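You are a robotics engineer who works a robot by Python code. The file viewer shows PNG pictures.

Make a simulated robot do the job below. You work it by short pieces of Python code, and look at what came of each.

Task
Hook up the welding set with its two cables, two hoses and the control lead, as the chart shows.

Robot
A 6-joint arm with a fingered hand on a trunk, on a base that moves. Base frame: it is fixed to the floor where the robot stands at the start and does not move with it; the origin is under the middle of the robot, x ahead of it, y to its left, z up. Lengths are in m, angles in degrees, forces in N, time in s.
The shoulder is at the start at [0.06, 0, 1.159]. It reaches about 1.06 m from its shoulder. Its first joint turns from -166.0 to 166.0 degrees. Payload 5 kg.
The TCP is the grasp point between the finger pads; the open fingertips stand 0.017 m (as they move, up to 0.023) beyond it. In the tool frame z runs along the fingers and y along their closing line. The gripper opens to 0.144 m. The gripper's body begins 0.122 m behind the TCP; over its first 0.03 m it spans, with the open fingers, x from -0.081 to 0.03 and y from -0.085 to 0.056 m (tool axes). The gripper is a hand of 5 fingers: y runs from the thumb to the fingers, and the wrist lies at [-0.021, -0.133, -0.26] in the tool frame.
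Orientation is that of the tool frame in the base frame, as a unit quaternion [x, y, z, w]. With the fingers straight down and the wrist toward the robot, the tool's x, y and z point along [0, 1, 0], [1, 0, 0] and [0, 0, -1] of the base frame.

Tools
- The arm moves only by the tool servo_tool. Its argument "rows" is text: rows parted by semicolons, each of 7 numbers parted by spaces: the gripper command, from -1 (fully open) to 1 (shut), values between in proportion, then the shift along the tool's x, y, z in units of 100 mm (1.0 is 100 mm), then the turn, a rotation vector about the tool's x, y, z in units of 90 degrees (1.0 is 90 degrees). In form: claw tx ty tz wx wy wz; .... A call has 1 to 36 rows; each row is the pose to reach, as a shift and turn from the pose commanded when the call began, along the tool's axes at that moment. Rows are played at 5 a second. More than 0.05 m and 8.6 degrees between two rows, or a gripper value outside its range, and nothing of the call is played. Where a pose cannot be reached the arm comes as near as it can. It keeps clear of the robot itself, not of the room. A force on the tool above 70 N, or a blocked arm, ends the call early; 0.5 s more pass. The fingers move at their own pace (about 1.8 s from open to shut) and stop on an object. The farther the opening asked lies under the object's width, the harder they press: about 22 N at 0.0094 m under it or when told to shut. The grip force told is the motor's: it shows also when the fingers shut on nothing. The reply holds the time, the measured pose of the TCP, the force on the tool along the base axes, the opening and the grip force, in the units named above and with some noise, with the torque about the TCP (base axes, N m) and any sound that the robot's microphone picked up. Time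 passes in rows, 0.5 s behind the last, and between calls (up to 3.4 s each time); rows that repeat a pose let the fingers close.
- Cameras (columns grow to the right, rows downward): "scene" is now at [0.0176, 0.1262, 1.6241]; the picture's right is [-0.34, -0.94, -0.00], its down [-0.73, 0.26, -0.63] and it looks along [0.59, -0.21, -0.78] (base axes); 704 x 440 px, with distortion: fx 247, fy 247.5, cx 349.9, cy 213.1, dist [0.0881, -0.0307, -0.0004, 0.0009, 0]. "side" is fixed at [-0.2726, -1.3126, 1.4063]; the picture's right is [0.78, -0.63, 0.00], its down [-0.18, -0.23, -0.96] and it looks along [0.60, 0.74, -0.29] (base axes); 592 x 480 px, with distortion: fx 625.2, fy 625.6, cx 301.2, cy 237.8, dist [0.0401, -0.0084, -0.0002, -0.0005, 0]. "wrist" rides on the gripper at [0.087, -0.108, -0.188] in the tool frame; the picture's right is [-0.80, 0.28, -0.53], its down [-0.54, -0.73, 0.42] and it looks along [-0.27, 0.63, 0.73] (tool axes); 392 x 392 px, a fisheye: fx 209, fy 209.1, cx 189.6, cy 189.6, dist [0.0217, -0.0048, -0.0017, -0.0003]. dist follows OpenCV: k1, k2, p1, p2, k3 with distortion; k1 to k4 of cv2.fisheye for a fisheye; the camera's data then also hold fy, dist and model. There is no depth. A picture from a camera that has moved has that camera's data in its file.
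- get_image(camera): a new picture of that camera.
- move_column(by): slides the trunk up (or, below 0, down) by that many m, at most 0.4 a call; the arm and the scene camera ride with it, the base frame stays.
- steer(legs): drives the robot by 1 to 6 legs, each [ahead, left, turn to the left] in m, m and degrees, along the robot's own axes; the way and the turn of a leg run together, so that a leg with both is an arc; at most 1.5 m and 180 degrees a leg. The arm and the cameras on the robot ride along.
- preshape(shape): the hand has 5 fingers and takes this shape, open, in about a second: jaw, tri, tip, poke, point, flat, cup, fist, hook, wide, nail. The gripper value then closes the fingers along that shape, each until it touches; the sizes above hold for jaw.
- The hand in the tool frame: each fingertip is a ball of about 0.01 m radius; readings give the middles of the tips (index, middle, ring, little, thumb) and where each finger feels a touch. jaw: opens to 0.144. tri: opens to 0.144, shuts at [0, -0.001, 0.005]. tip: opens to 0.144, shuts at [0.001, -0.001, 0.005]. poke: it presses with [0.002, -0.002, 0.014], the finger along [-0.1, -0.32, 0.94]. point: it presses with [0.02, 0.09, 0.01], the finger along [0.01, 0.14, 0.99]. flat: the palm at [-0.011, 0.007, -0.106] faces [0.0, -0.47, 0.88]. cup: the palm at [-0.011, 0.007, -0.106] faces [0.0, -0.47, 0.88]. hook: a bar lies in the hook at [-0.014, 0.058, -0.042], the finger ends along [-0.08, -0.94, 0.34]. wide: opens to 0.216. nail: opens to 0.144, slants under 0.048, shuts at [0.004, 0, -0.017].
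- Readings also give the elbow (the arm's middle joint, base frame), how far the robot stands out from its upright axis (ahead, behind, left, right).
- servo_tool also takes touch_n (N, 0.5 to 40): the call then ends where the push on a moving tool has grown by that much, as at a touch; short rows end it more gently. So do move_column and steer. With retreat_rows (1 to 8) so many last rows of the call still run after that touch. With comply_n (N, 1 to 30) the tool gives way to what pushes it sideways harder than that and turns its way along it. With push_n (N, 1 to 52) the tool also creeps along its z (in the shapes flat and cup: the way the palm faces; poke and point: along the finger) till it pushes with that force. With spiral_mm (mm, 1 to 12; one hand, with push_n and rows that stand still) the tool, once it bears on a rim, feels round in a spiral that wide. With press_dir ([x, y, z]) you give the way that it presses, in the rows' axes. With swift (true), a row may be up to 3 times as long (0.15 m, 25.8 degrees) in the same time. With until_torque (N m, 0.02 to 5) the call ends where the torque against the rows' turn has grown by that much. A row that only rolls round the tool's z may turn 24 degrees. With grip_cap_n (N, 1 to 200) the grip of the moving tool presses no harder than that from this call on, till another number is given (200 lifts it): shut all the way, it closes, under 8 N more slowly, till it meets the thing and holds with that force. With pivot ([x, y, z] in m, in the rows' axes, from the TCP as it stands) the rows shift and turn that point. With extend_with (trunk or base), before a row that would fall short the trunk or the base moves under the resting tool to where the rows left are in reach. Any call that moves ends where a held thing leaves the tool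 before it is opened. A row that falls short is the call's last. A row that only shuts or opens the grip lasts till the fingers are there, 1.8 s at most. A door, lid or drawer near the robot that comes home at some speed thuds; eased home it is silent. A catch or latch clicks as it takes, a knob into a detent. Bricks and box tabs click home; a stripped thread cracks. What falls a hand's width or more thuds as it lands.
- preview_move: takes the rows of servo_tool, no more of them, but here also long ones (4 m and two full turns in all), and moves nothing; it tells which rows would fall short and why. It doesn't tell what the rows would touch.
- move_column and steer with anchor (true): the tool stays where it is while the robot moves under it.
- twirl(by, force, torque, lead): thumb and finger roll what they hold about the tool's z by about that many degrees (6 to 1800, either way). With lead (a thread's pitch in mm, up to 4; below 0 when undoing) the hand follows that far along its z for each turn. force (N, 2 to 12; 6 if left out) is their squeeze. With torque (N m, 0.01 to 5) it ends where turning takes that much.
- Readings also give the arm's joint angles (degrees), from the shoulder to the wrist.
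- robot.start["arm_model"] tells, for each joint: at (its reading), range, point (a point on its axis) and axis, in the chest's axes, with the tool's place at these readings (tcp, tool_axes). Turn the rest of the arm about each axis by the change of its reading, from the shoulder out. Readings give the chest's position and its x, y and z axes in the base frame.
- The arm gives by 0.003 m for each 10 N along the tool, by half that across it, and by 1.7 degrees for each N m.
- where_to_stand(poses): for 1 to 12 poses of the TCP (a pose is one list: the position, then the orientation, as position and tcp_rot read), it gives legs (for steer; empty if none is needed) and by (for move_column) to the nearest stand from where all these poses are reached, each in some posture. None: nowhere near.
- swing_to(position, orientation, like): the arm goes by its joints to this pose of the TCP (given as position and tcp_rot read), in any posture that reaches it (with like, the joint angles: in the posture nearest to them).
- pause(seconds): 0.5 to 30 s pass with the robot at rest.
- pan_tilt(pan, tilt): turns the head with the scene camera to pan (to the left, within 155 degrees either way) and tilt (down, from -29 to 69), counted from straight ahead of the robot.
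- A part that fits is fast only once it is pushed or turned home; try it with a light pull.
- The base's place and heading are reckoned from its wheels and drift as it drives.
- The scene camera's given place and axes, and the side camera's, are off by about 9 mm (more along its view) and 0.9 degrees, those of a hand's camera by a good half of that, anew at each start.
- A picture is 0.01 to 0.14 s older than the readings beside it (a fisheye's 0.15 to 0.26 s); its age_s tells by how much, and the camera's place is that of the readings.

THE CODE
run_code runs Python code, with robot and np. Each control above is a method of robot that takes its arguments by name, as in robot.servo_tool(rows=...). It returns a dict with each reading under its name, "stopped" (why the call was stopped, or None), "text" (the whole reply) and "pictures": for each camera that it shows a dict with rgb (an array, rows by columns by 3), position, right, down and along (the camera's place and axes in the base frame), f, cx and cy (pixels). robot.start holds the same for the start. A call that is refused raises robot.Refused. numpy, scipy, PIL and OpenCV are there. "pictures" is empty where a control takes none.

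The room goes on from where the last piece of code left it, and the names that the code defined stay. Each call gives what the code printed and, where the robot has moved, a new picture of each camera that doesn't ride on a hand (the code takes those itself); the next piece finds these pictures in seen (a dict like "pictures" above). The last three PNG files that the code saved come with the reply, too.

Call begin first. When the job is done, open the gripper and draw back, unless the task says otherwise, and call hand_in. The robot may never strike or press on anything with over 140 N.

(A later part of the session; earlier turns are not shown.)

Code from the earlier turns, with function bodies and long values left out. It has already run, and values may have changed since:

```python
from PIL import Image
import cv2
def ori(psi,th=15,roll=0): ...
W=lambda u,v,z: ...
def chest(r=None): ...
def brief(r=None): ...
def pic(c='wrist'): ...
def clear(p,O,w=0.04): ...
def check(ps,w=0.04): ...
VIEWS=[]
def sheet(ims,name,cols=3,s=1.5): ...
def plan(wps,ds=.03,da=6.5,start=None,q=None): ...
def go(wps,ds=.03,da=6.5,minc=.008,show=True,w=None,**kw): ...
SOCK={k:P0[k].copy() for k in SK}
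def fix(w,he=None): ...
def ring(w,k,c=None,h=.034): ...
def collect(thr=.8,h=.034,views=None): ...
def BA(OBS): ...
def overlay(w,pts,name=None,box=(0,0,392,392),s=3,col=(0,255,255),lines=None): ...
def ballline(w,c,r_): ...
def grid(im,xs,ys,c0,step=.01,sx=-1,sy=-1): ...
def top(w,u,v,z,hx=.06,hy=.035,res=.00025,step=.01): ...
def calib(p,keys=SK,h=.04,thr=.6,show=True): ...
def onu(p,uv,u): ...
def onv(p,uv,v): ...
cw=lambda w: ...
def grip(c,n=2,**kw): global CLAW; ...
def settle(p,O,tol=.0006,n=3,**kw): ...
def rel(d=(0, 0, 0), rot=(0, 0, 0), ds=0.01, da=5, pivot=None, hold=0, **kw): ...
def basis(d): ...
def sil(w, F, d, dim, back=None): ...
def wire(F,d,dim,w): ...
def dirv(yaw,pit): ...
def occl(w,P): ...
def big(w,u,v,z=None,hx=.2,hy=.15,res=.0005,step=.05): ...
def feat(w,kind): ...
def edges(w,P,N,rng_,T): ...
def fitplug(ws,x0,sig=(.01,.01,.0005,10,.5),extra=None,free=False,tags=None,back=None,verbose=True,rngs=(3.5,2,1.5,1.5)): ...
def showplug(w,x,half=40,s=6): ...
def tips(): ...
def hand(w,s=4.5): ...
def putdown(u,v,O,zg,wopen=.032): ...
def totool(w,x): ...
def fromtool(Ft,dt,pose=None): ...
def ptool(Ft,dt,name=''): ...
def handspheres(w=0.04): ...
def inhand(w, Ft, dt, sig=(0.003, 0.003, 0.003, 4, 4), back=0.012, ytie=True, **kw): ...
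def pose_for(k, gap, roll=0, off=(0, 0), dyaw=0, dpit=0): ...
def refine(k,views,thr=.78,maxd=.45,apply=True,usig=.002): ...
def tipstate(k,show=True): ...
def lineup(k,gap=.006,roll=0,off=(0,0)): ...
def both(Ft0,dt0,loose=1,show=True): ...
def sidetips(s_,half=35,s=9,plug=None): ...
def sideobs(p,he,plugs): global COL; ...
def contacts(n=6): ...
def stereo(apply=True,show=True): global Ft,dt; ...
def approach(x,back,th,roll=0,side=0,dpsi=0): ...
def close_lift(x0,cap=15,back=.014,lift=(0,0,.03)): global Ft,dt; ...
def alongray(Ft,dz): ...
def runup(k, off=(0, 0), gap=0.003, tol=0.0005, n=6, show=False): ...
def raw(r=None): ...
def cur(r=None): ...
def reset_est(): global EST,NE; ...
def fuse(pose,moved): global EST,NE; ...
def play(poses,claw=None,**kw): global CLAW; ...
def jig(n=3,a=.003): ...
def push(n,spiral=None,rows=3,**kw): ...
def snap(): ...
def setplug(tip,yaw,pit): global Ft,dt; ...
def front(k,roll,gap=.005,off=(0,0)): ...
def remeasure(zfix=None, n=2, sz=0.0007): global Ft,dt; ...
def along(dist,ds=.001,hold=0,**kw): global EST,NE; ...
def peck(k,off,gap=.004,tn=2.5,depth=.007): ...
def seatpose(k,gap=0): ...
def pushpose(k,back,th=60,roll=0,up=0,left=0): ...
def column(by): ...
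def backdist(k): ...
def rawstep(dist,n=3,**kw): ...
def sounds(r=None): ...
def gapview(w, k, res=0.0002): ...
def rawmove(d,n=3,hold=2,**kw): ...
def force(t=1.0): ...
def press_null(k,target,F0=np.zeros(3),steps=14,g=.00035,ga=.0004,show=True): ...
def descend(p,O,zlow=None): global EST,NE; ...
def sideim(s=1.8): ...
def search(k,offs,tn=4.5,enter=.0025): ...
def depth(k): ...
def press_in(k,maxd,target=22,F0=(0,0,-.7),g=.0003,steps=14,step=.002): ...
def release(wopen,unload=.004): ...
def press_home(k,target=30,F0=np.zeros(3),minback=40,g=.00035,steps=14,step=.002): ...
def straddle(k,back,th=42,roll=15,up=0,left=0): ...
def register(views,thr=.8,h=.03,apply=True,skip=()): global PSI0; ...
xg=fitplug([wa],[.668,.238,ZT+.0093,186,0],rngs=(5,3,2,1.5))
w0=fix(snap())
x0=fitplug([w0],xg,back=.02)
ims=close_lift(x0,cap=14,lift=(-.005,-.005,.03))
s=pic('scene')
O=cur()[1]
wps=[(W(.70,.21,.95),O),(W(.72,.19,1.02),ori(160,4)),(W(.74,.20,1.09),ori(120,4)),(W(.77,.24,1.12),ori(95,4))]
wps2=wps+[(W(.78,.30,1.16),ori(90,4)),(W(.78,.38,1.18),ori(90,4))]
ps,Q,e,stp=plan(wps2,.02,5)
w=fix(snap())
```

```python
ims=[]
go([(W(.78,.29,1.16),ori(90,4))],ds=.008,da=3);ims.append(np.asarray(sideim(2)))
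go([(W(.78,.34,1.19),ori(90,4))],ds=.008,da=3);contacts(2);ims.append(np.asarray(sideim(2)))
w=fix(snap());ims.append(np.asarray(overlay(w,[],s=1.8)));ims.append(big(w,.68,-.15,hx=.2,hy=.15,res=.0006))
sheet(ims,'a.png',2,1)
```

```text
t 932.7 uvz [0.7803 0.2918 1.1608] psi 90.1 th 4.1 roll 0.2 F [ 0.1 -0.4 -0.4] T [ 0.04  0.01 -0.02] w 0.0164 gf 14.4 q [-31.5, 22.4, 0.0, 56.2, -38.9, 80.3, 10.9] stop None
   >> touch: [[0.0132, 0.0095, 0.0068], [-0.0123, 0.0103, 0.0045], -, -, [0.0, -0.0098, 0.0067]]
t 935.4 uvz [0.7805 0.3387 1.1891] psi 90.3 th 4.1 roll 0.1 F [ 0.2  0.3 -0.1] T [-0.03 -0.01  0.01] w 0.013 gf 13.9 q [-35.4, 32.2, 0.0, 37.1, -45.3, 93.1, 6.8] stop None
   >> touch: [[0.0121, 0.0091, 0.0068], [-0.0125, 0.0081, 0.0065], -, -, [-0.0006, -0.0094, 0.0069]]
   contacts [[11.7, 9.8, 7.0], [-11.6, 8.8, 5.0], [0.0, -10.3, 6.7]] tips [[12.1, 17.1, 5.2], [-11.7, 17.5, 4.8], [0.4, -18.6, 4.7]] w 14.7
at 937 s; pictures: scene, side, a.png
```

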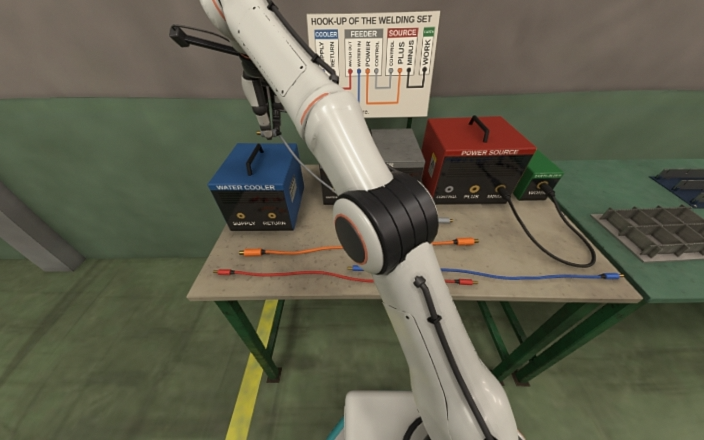

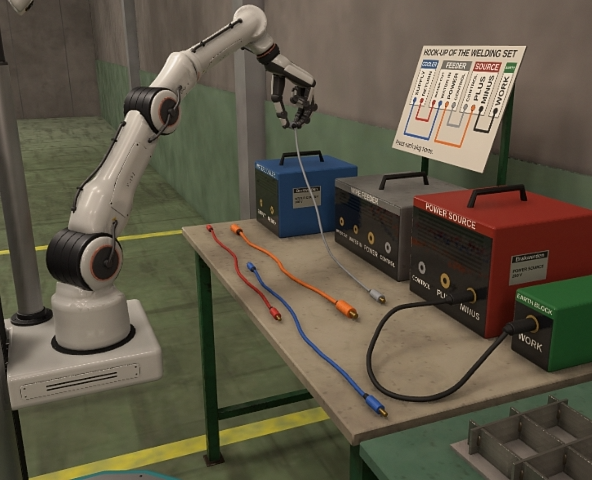

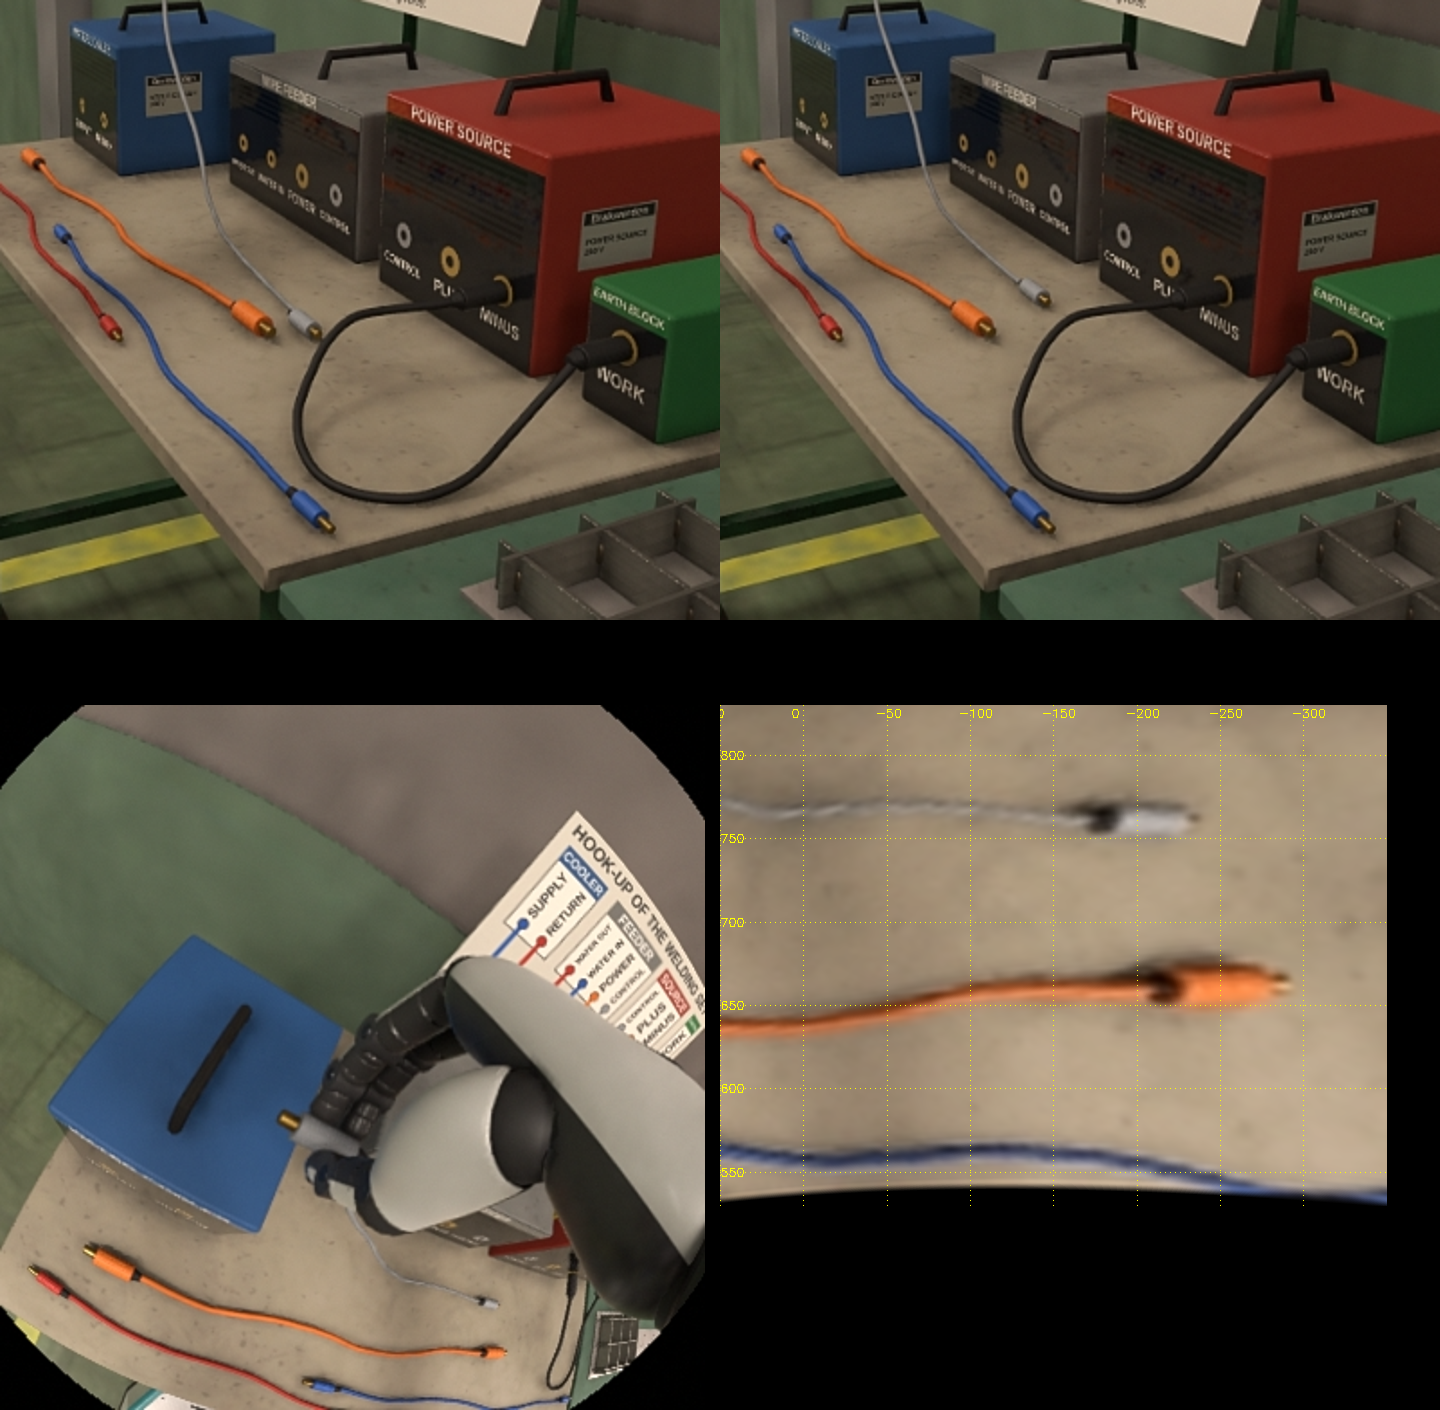

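```python
ims=[]
go([(W(.68,.32,1.16),ori(90,4)),(W(.58,.32,1.10),ori(80,4))],ds=.012,da=4);ims.append(np.asarray(sideim(2)))
go([(W(.50,.31,1.03),ori(60,4)),(W(.46,.29,.98),ori(40,4))],ds=.012,da=4);contacts(2);ims.append(np.asarray(sideim(2)))
w=fix(snap());ims.append(np.asarray(overlay(w,[],s=1.8)));ims.append(big(pic('scene'),.68,0,hx=.4,hy=.25,res=.0011))
sheet(ims,'a.png',2,1)
```

```text
t 942.1 uvz [0.579  0.3198 1.0996] psi 80.5 th 3.9 roll 0.2 F [-1.  -0.7 -0.9] T [-0.02  0.02  0.04] w 0.015 gf 13.7 q [-51.3, -1.2, 0.0, 94.4, -54.9, 79.4, 46.8] stop None
   >> touch: [[0.0124, 0.0095, 0.0068], [-0.0129, 0.0097, 0.0046], -, -, [0.0, -0.0103, 0.007]]
t 945.6 uvz [0.4607 0.2898 0.981 ] psi 39.6 th 4.1 roll -0.0 F [ 0.1  0.1 -0.3] T [-0.01  0.05  0.02] w 0.015 gf 14.0 q [-66.4, 1.4, 0.0, 108.4, -67.2, 104.0, 92.4] stop None
   >> touch: [[0.0117, 0.0103, 0.0068], [-0.0126, 0.0095, 0.0051], -, -, [-0.001, -0.0103, 0.0074]]
   contacts [[12.2, 10.2, 7.4], [-13.0, 9.5, 4.4], [-0.3, -10.0, 7.5]] tips [[12.1, 17.1, 5.2], [-12.9, 16.9, 5.4], [-0.1, -17.5, 3.7]] w 14.9
at 947 s; pictures: scene, side, a.png
```

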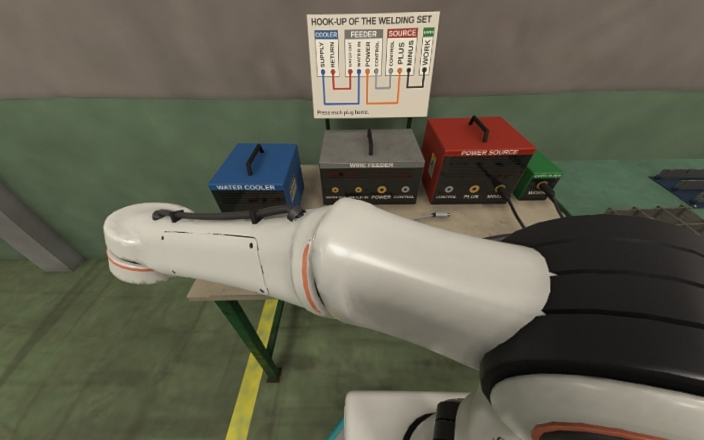

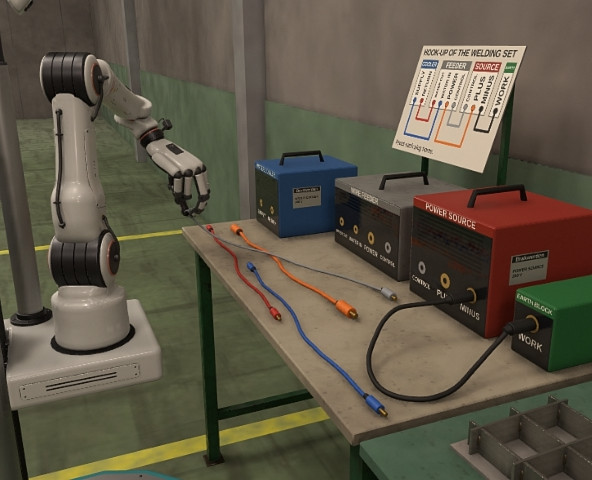

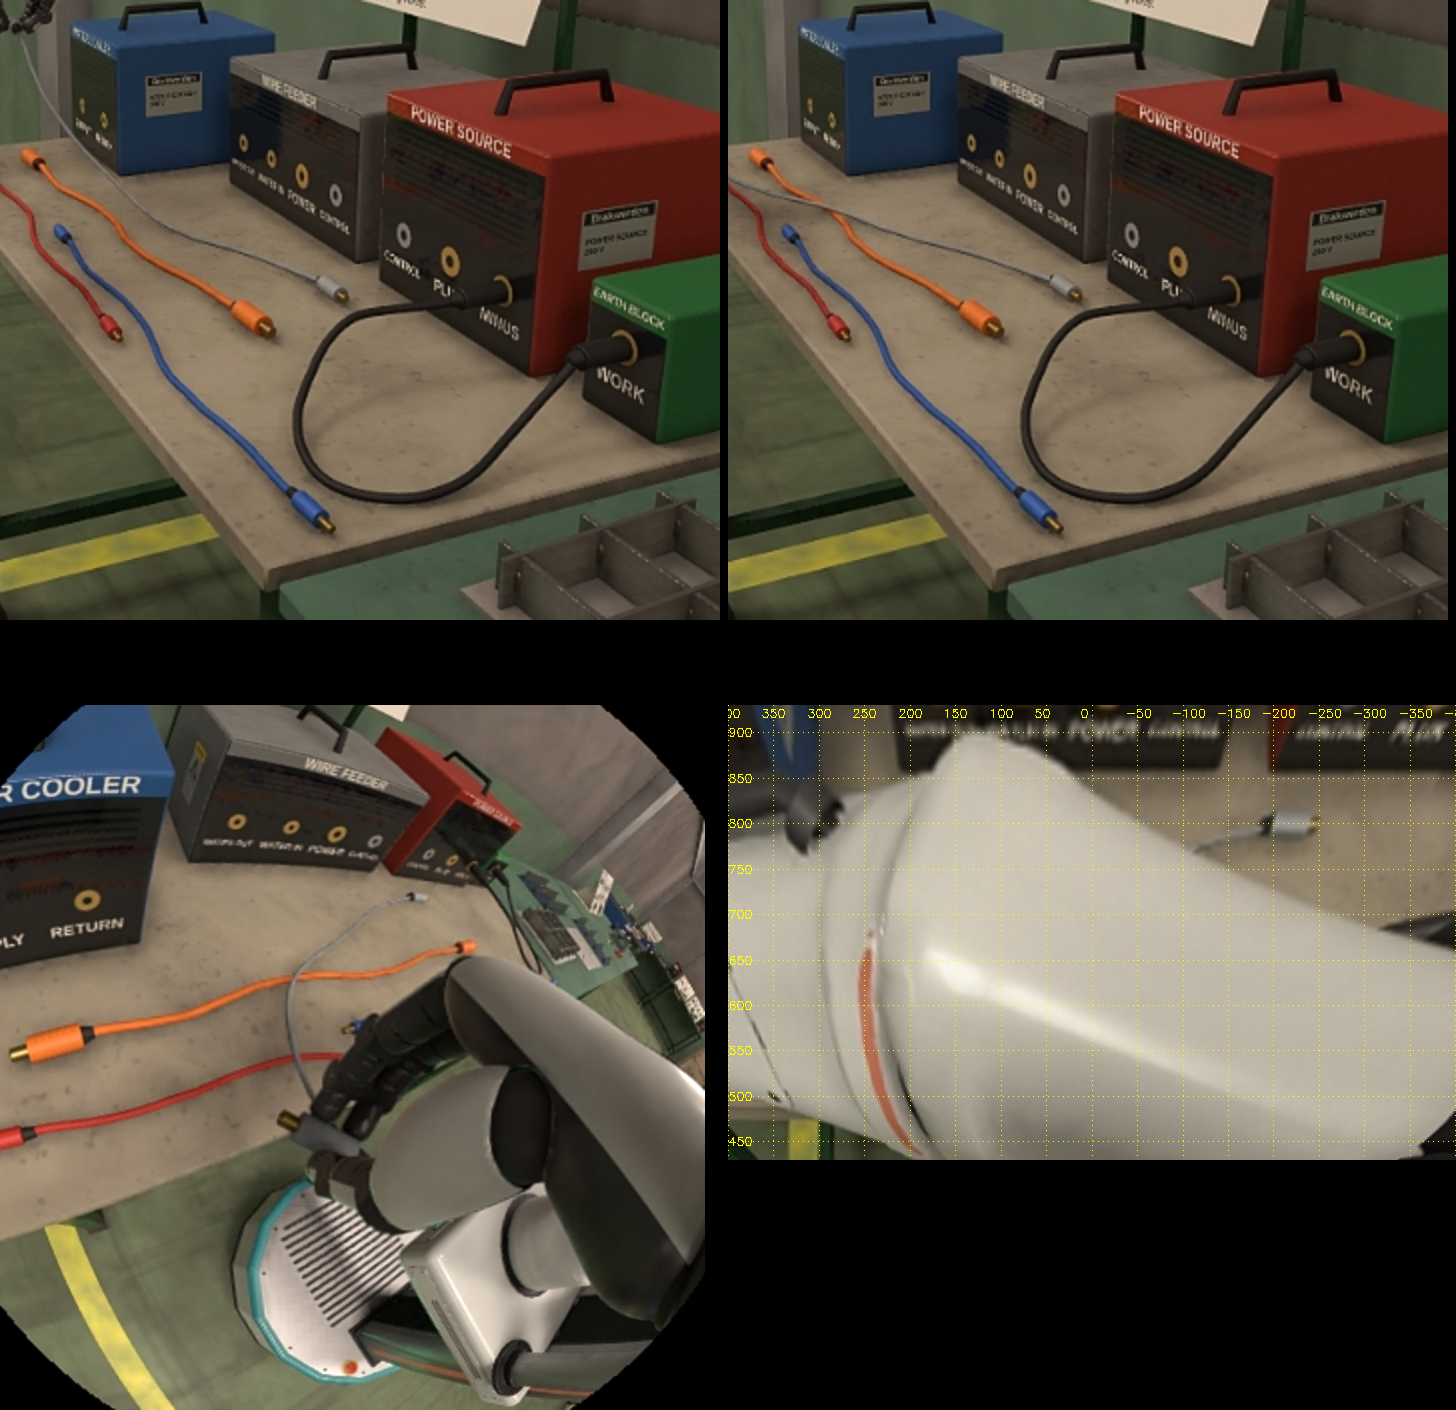

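```python
im0=remeasure((6,5))
def topv(cam='scene',u=.68,v=-.05): return big(pic(cam),u,v,hx=.4,hy=.22,res=.0011)
ims=[np.asarray(im0)]
go([(W(.42,.25,1.04),ori(30,4)),(W(.42,.18,1.14),ori(25,4))],ds=.012,da=4);ims.append(np.asarray(sideim(2)))
w=fix(snap());ims.append(np.asarray(overlay(w,[],s=1.8)));ims.append(big(w,.68,0,hx=.35,hy=.22,res=.001))
sheet(ims,'a.png',2,1)
```

```text
in hand tip [34.  -0.3  9. ] F mm [22.  -0.   7.9] yaw(y) -1.1 pitch(z) 5.0 axis at x=0 [0.  0.4 6. ]
t 952.2 uvz [0.4178 0.1793 1.139 ] psi 25.4 th 4.0 roll 0.1 F [ 0.1  0.9 -0.6] T [ 0.01  0.   -0.04] w 0.0134 gf 13.8 q [-63.6, -13.7, 0.0, 101.4, -89.6, 143.7, 65.7] stop None
   >> touch: [[0.0123, 0.0098, 0.0078], [-0.0132, 0.0099, 0.0042], -, -, [0.0002, -0.0089, 0.0073]]
at 953 s; pictures: scene, side, a.png
```

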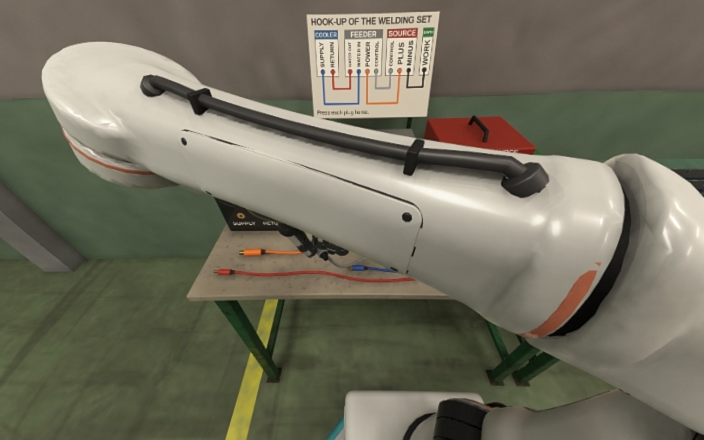

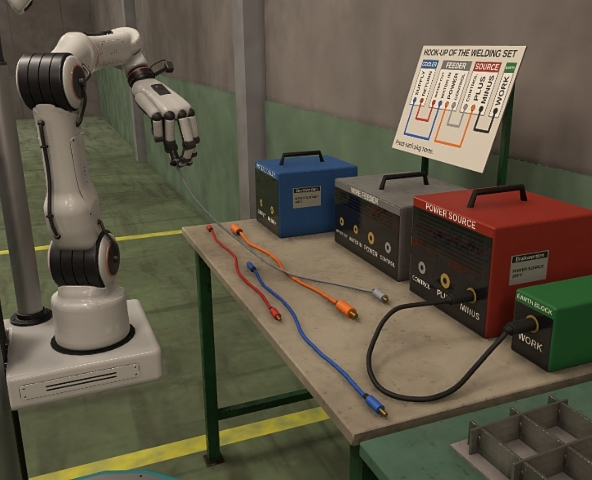

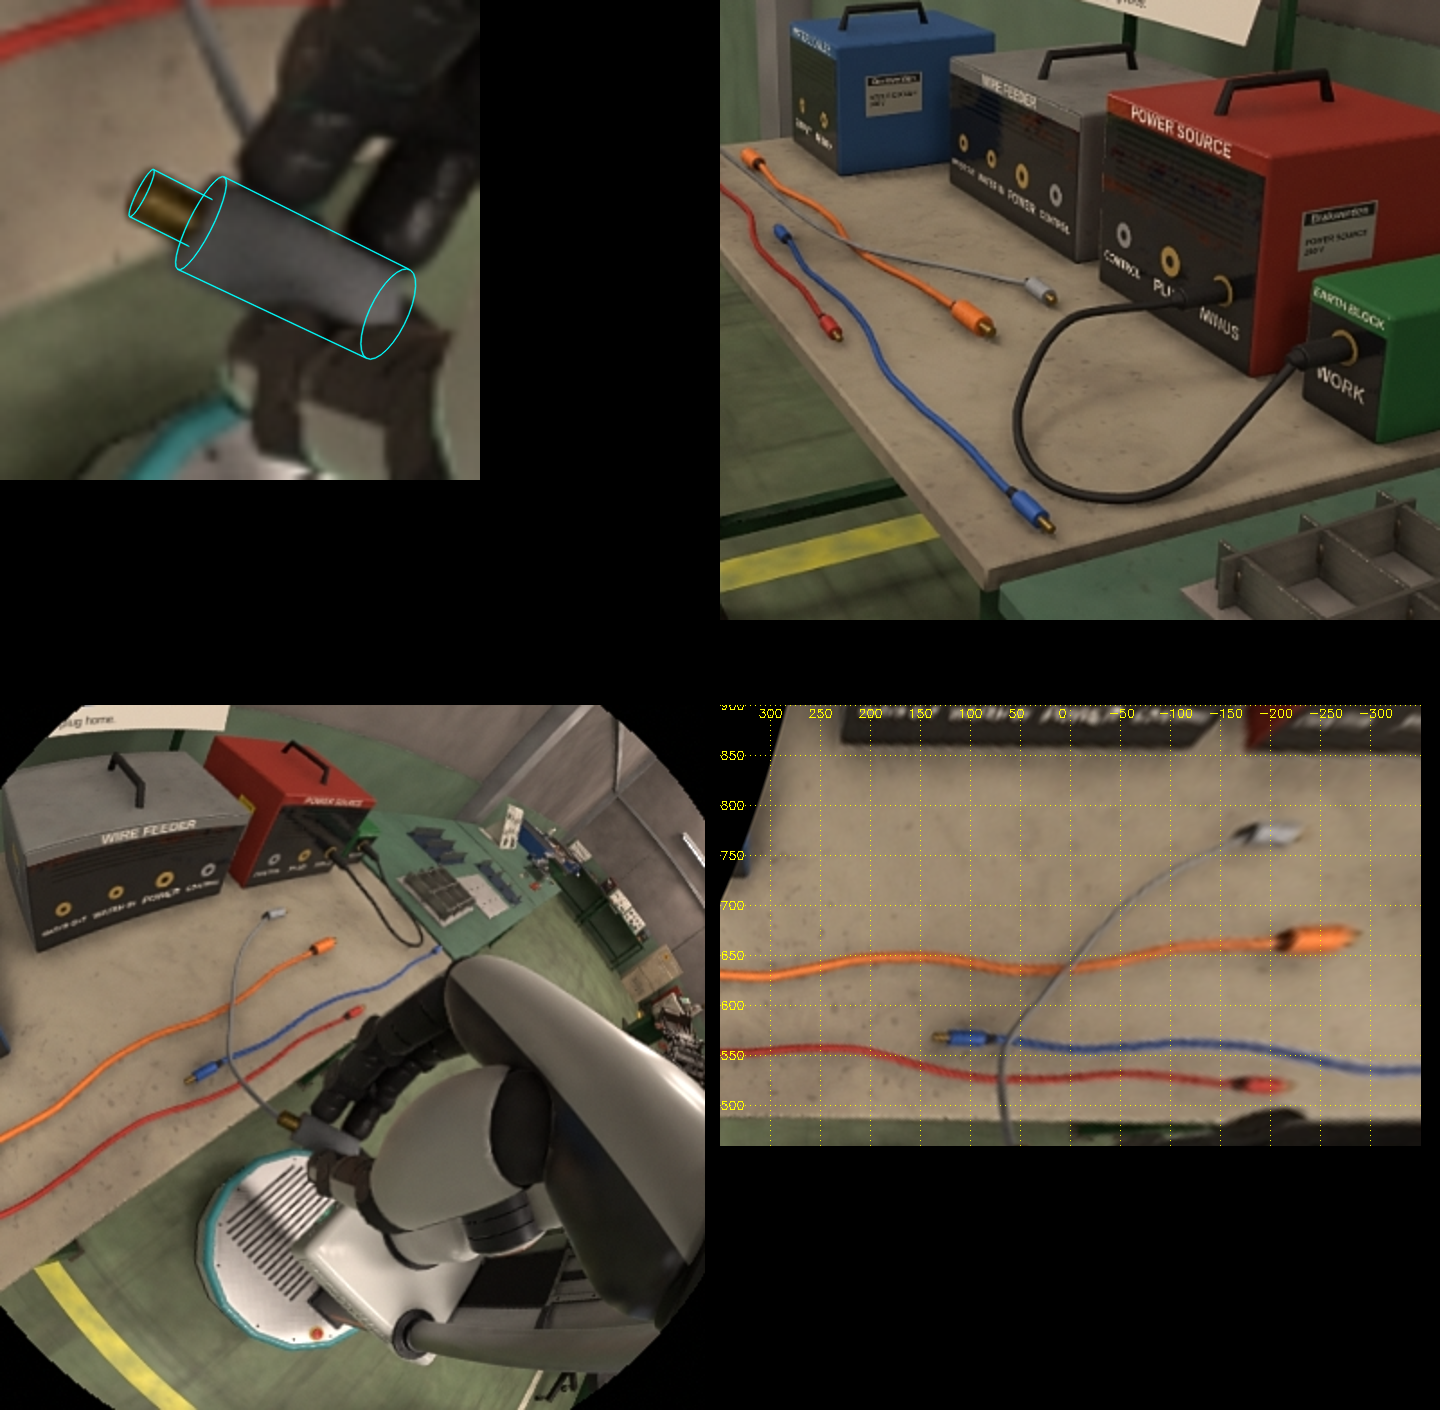

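```python
wps=[(W(.44,.19,1.20),ori(40,4)),(W(.45,.19,1.26),ori(55,4))]
ps,Q,e,stp=plan(wps,.01,4);print(e,stp,check(ps,.02),np.round(Q.min(0)),np.round(Q.max(0)))
go(wps,ds=.01,da=3);ims=[np.asarray(sideim(2))]
w=fix(snap());ims.append(big(w,.68,0,hx=.35,hy=.22,res=.001))
sheet(ims,'a.png',2,1)
```

```text
3.7663153583443735e-11 2.7803405924261853 ((0.324, 'cool', 0), 0.2797) [-63. -16.   0.  85. -92. 134.  34.] [-61. -14.   0. 100. -89. 144.  63.]
t 956.0 uvz [0.4521 0.191  1.2598] psi 54.6 th 3.9 roll -0.2 F [ 0.5  0.  -1.3] T [-0.01 -0.01 -0.01] w 0.0139 gf 14.4 q [-60.8, -14.9, 0.0, 84.8, -89.4, 134.8, 34.2] stop None
   >> touch: [[0.0124, 0.011, 0.0075], [-0.0127, 0.0094, 0.0048], -, -, [-0.0002, -0.0089, 0.0072]]
at 957 s; pictures: scene, side, a.png
```

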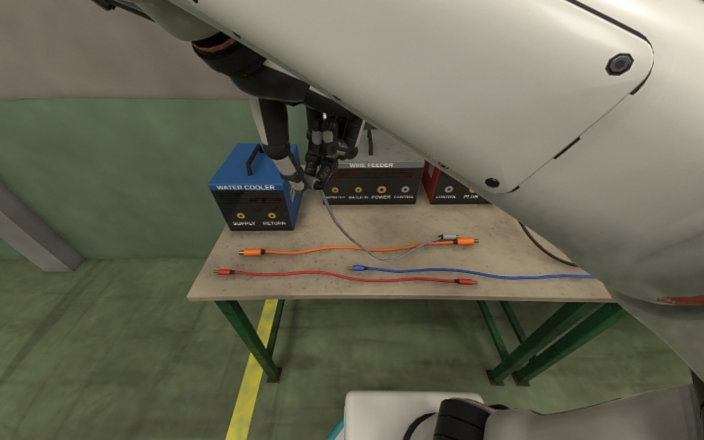

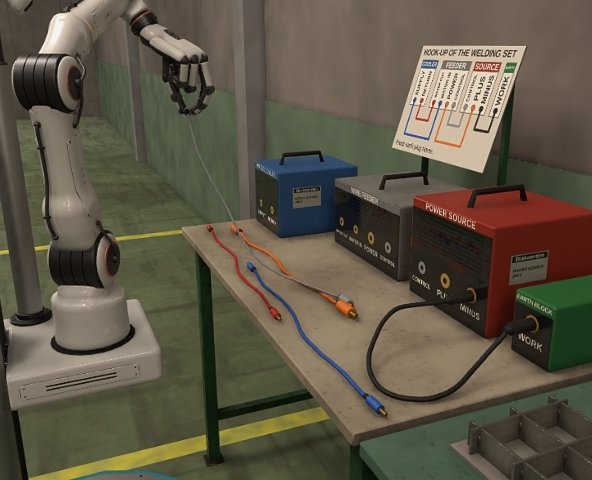

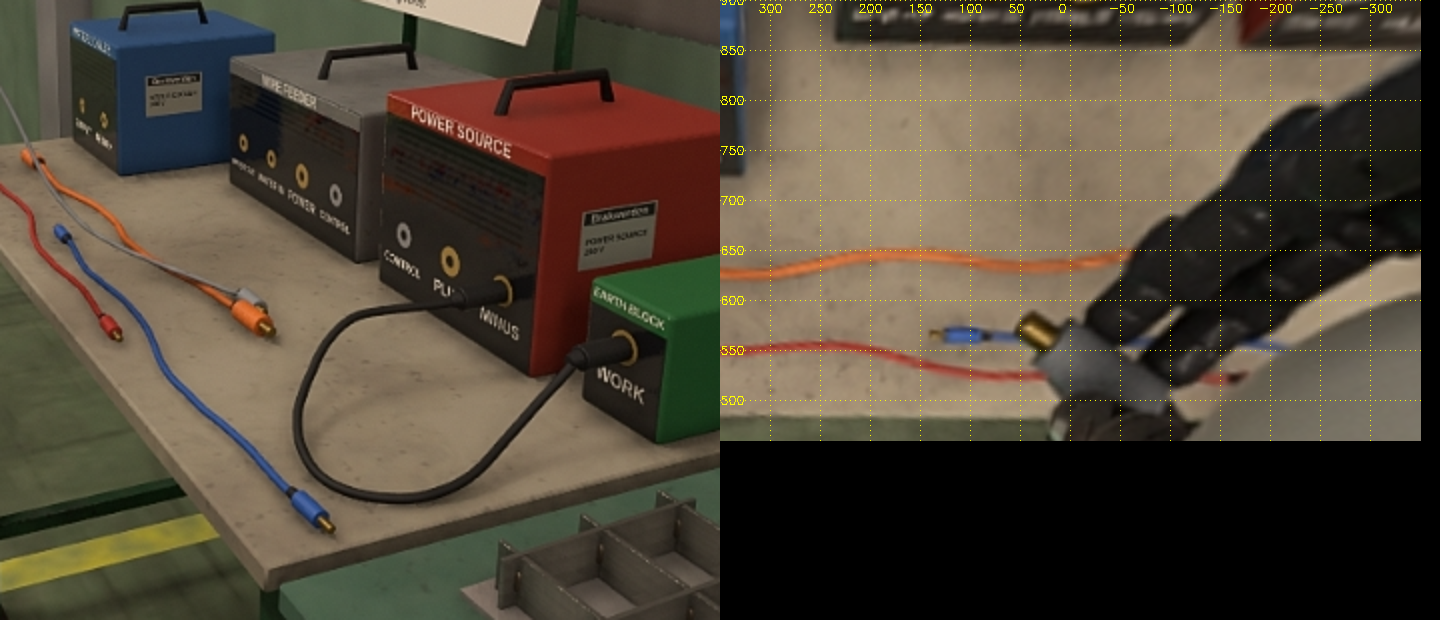

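```python
ims=[]
go([(W(.46,.15,1.18),ori(35,4)),(W(.47,.10,1.08),ori(20,4))],ds=.012,da=3);ims.append(np.asarray(sideim(1.8)))
go([(W(.50,.06,1.00),ori(10,4))],ds=.012,da=3);ims.append(np.asarray(sideim(1.8)))
w=fix(snap());ims.append(big(w,.66,-.05,hx=.32,hy=.22,res=.001));ims.append(np.asarray(overlay(w,[],s=1.5)))
sheet(ims,'a.png',2,1)
```

```text
t 960.6 uvz [0.47   0.0993 1.0798] psi 20.0 th 4.1 roll 0.1 F [-0.2  0.2  0.9] T [-0.02 -0.02  0.  ] w 0.0137 gf 13.9 q [-48.7, -18.3, 0.0, 113.6, -76.9, 122.9, 75.8] stop None
   >> touch: [[0.0118, 0.0097, 0.0081], [-0.0124, 0.0101, 0.0059], -, -, [0.0001, -0.009, 0.0075]]
t 962.7 uvz [0.4989 0.0614 0.9989] psi 10.3 th 3.8 roll 0.2 F [-0.5 -0.  -0.1] T [ 0.02 -0.   -0.03] w 0.0137 gf 14.2 q [-39.6, -14.0, 0.0, 121.0, -68.6, 109.3, 90.1] stop None
   >> touch: [[0.0118, 0.0097, 0.0073], [-0.0119, 0.01, 0.0066], -, -, [0.0005, -0.0081, 0.0068]]
at 963 s; pictures: scene, side, a.png
```

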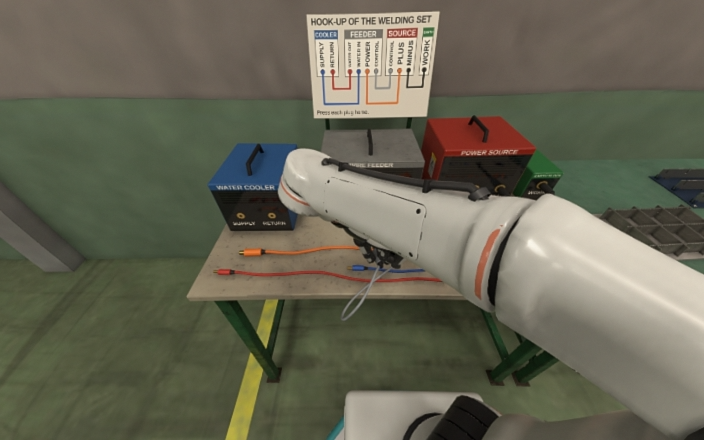

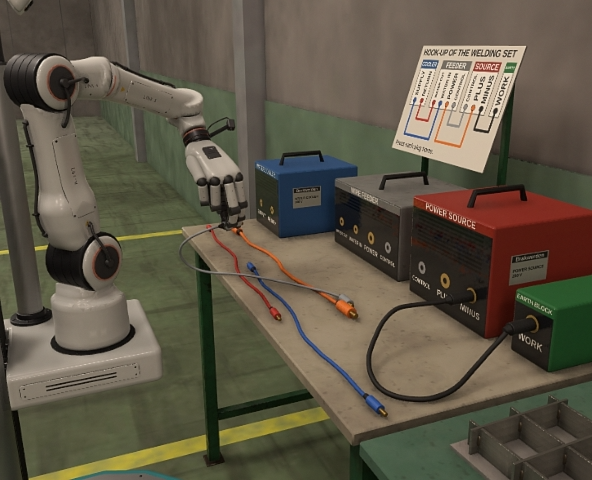

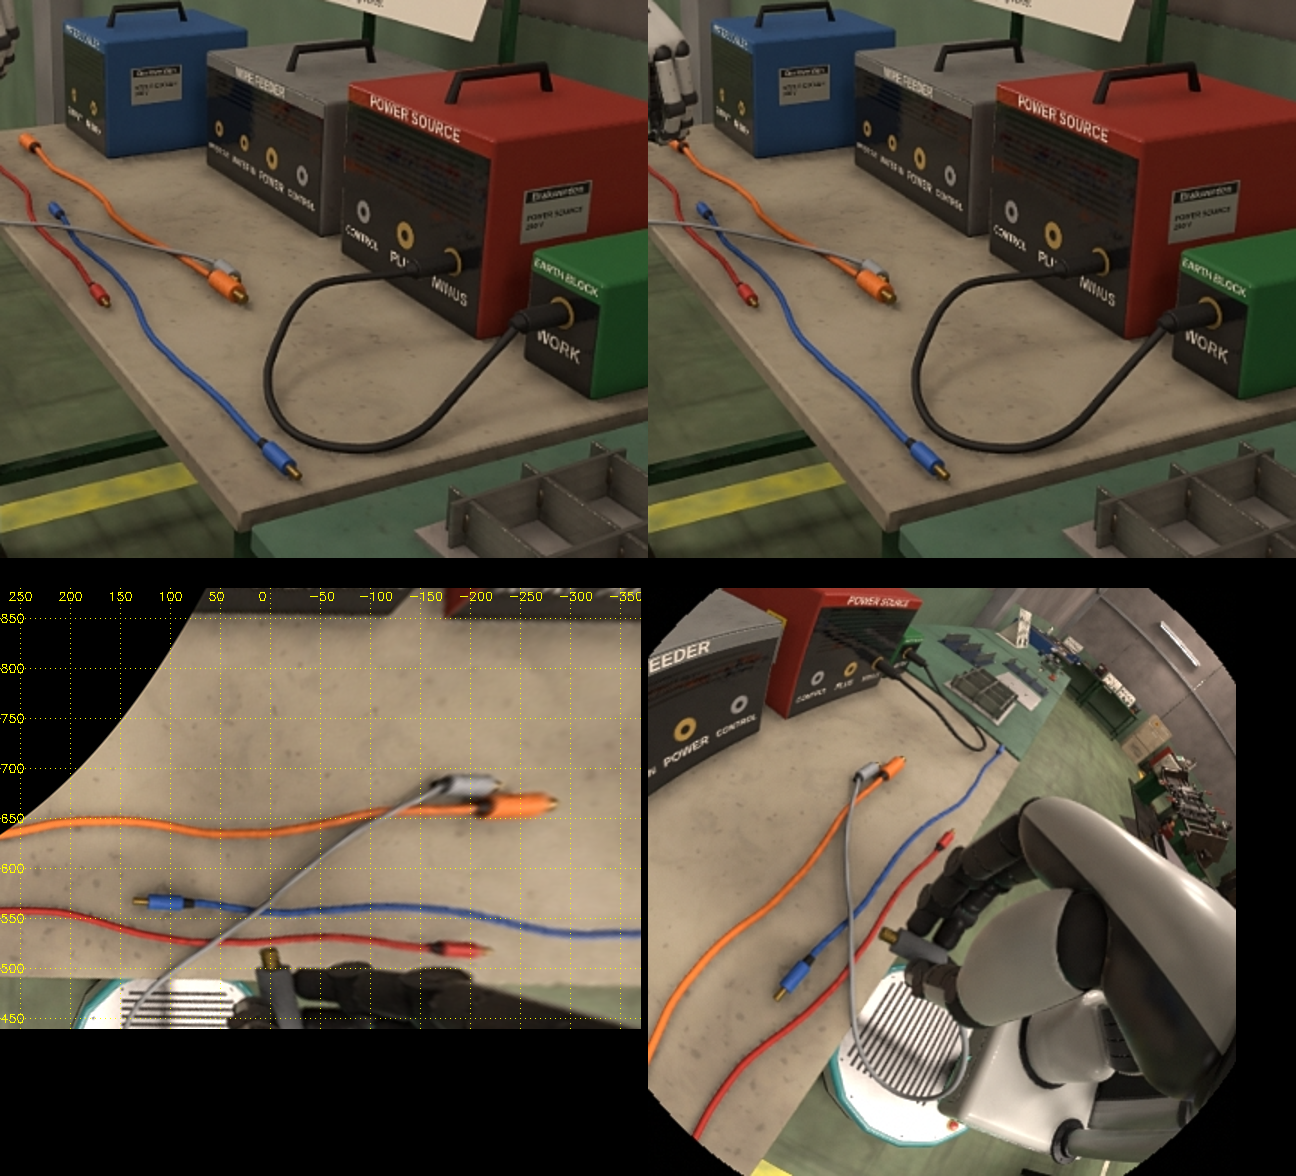

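```python
ims=[]
go([(W(.58,.08,.99),ori(5,4)),(W(.66,.06,.97),ori(0,4))],ds=.012,da=3);ims.append(np.asarray(sideim(1.8)))
n1=len(VIEWS)
w=fix(snap())
for roll in (0,5,10,15): print(roll,clear(*pose_for('fctl',-.012,roll),.02))
go([(W(.69,-.02,.95),ori(0,4)),pose_for('fctl',.13,10)],ds=.012,da=3);ims.append(np.asarray(sideim(1.8)))
jig(2);w=fix(snap());ims.append(big(w,.66,-.05,hx=.32,hy=.22,res=.001));ims.append(np.asarray(overlay(w,[],s=1.5)))
sheet(ims,'a.png',2,1);contacts(4)
```

```text
t 966.8 uvz [0.6584 0.0583 0.9695] psi 0.2 th 4.0 roll -0.2 F [ 0.1  0.1 -0.7] T [ 0.    0.   -0.02] w 0.014 gf 14.4 q [-27.7, 12.3, 0.0, 96.9, -67.8, 105.6, 91.9] stop None
   >> touch: [[0.0119, 0.0102, 0.008], [-0.0139, 0.0107, 0.0052], -, -, [-0.0005, -0.0091, 0.0076]]
0 ((-0.0038, 'feed', 9), 0.0608)
5 ((-0.0036, 'feed', 9), 0.0591)
10 ((-0.003, 'feed', 9), 0.0574)
15 ((-0.0021, 'feed', 9), 0.0557)
t 971.0 uvz [ 0.6963 -0.0745  0.9292] psi -2.8 th 5.2 roll 9.9 F [-0.6  0.7 -0.7] T [ 0.01  0.01 -0.01] w 0.0137 gf 14.1 q [-6.9, 10.3, 0.0, 102.6, -53.2, 82.3, 88.0] stop None
   >> touch: [[0.0125, 0.0094, 0.0074], [-0.0116, 0.0105, 0.0061], -, -, [0.0, -0.0104, 0.007]]
   contacts [[12.3, 9.9, 7.8], [-12.0, 10.2, 6.1], [0.0, -10.1, 7.3]] tips [[11.9, 16.9, 5.5], [-12.0, 16.0, 4.2], [0.2, -18.5, 3.9]] w 13.7
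at 975 s; pictures: scene, side, a.png
```

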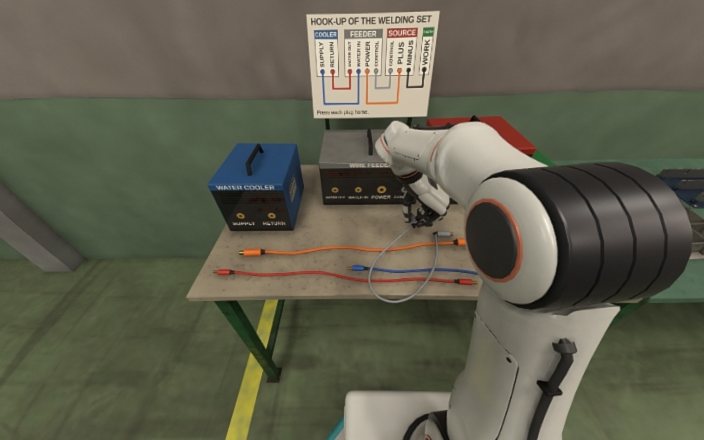

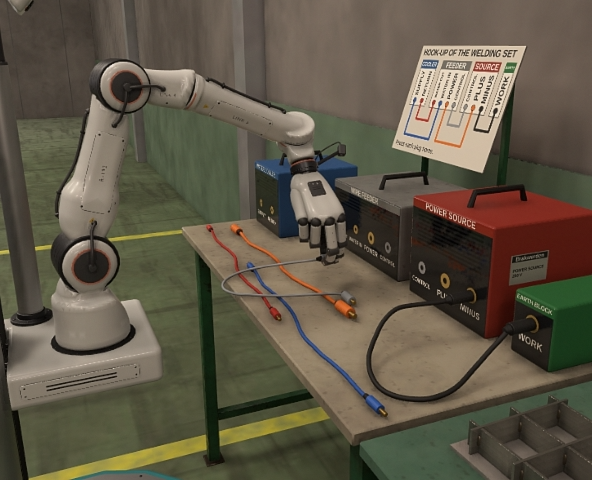

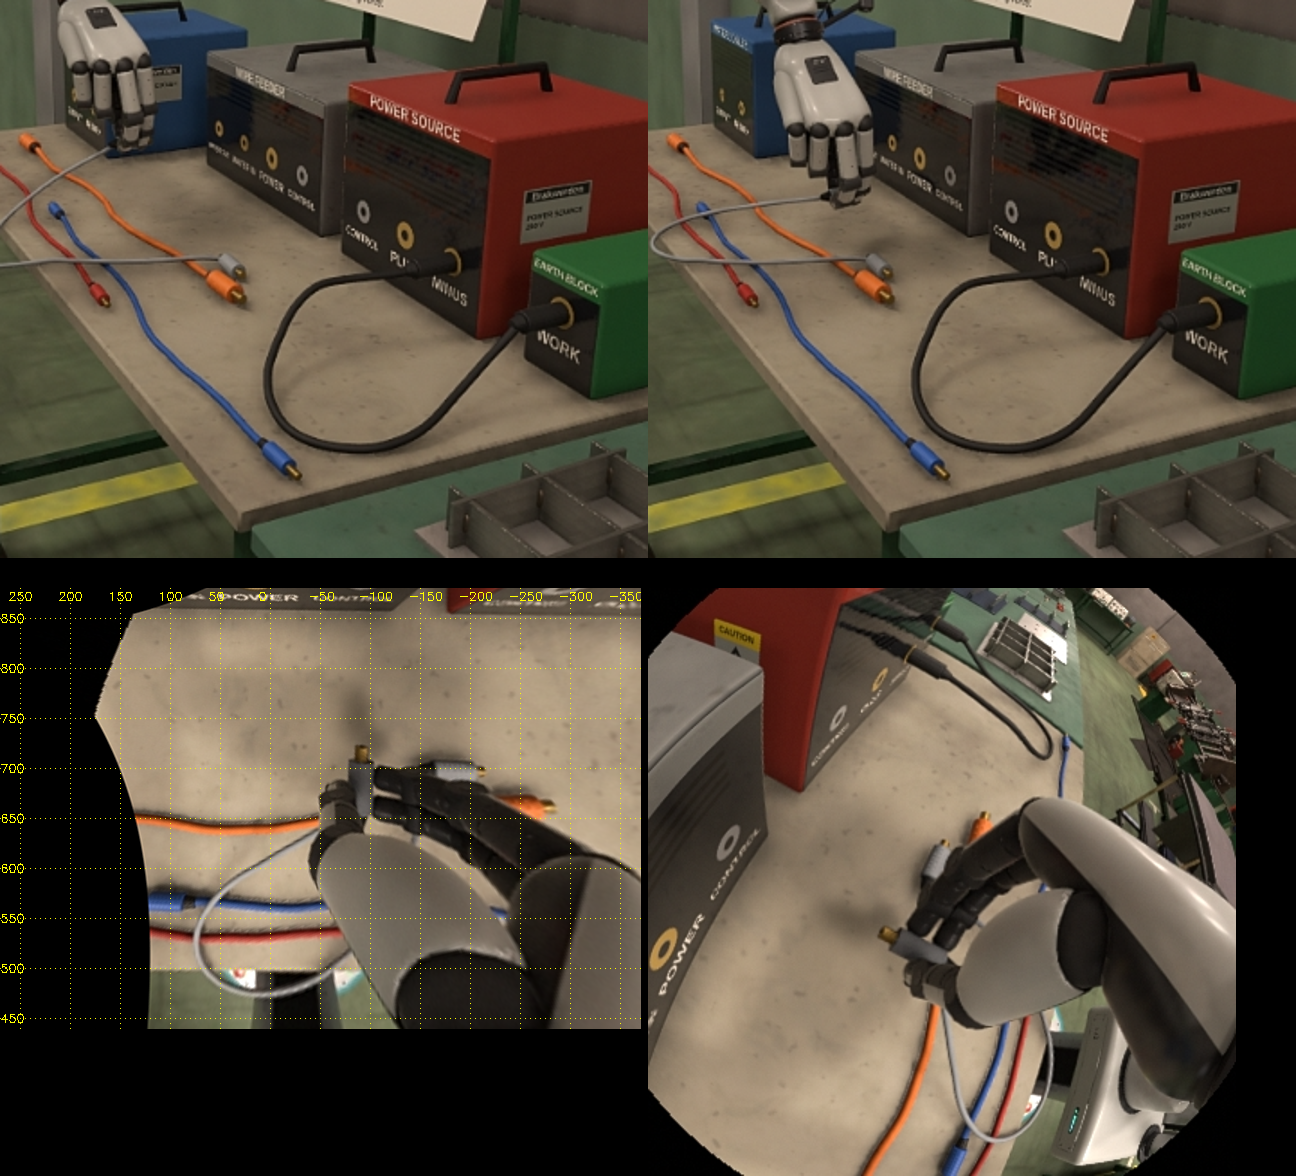

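```python
k='fctl';roll=10
print(np.round(handspheres(.02)[0][:12]*1000).tolist(),np.round(handspheres(.02)[1][:12]*1000))
im1=remeasure((6.3,5))
for gap,off in ((.115,(0,0)),(.10,(0,.004)),(.085,(0,0)),(.075,(0,0))):
    go([pose_for(k,gap,roll,off)],ds=.008,show=False);jig(2);w=fix(snap())
ims=refine(k,range(n1,len(VIEWS)))
im2=remeasure((6.3,5))
sheet([np.asarray(im1),np.asarray(im2),np.asarray(overlay(w,[SOCK[k]],s=1.4))]+[cv2.resize(i,None,fx=3,fy=3) for i in ims[:5]],'a.png',4,.9)
```

```text
[[12.0, 20.0, 4.0], [-13.0, 20.0, 4.0], [0.0, -20.0, 4.0], [10.0, 40.0, -15.0], [-14.0, 42.0, -12.0], [8.0, 52.0, -45.0], [-12.0, 59.0, -45.0], [0.0, -40.0, -25.0], [0.0, -55.0, -60.0], [0.0, -62.0, -110.0], [10.0, 40.0, -100.0], [-60.0, 35.0, -105.0]] [10. 10. 12. 12. 12. 12. 12. 14. 18. 33. 20. 22.]
   in hand tip [34.3 -0.2  9.3] F mm [22.4  0.4  8.2] yaw(y) -2.6 pitch(z) 5.0 axis at x=0 [0.  1.4 6.3]
refine fctl [128, 129, 130, 131, 132, 133] shift [-1.3 -0.5 -1.1] sd [0.5 0.4 1.1] res [-0.   0.1 -0.2 -0.1 -0.2 -0.1 -0.2 -0.1  0.1  1.2  0.6 -0.2]
    [ 0.8603 -0.0777  0.9224]
   in hand tip [34.3 -1.4  9.3] F mm [22.4 -0.5  8.3] yaw(y) -4.3 pitch(z) 5.0 axis at x=0 [0.  1.2 6.3]
at 990 s; pictures: scene, side, a.png
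```

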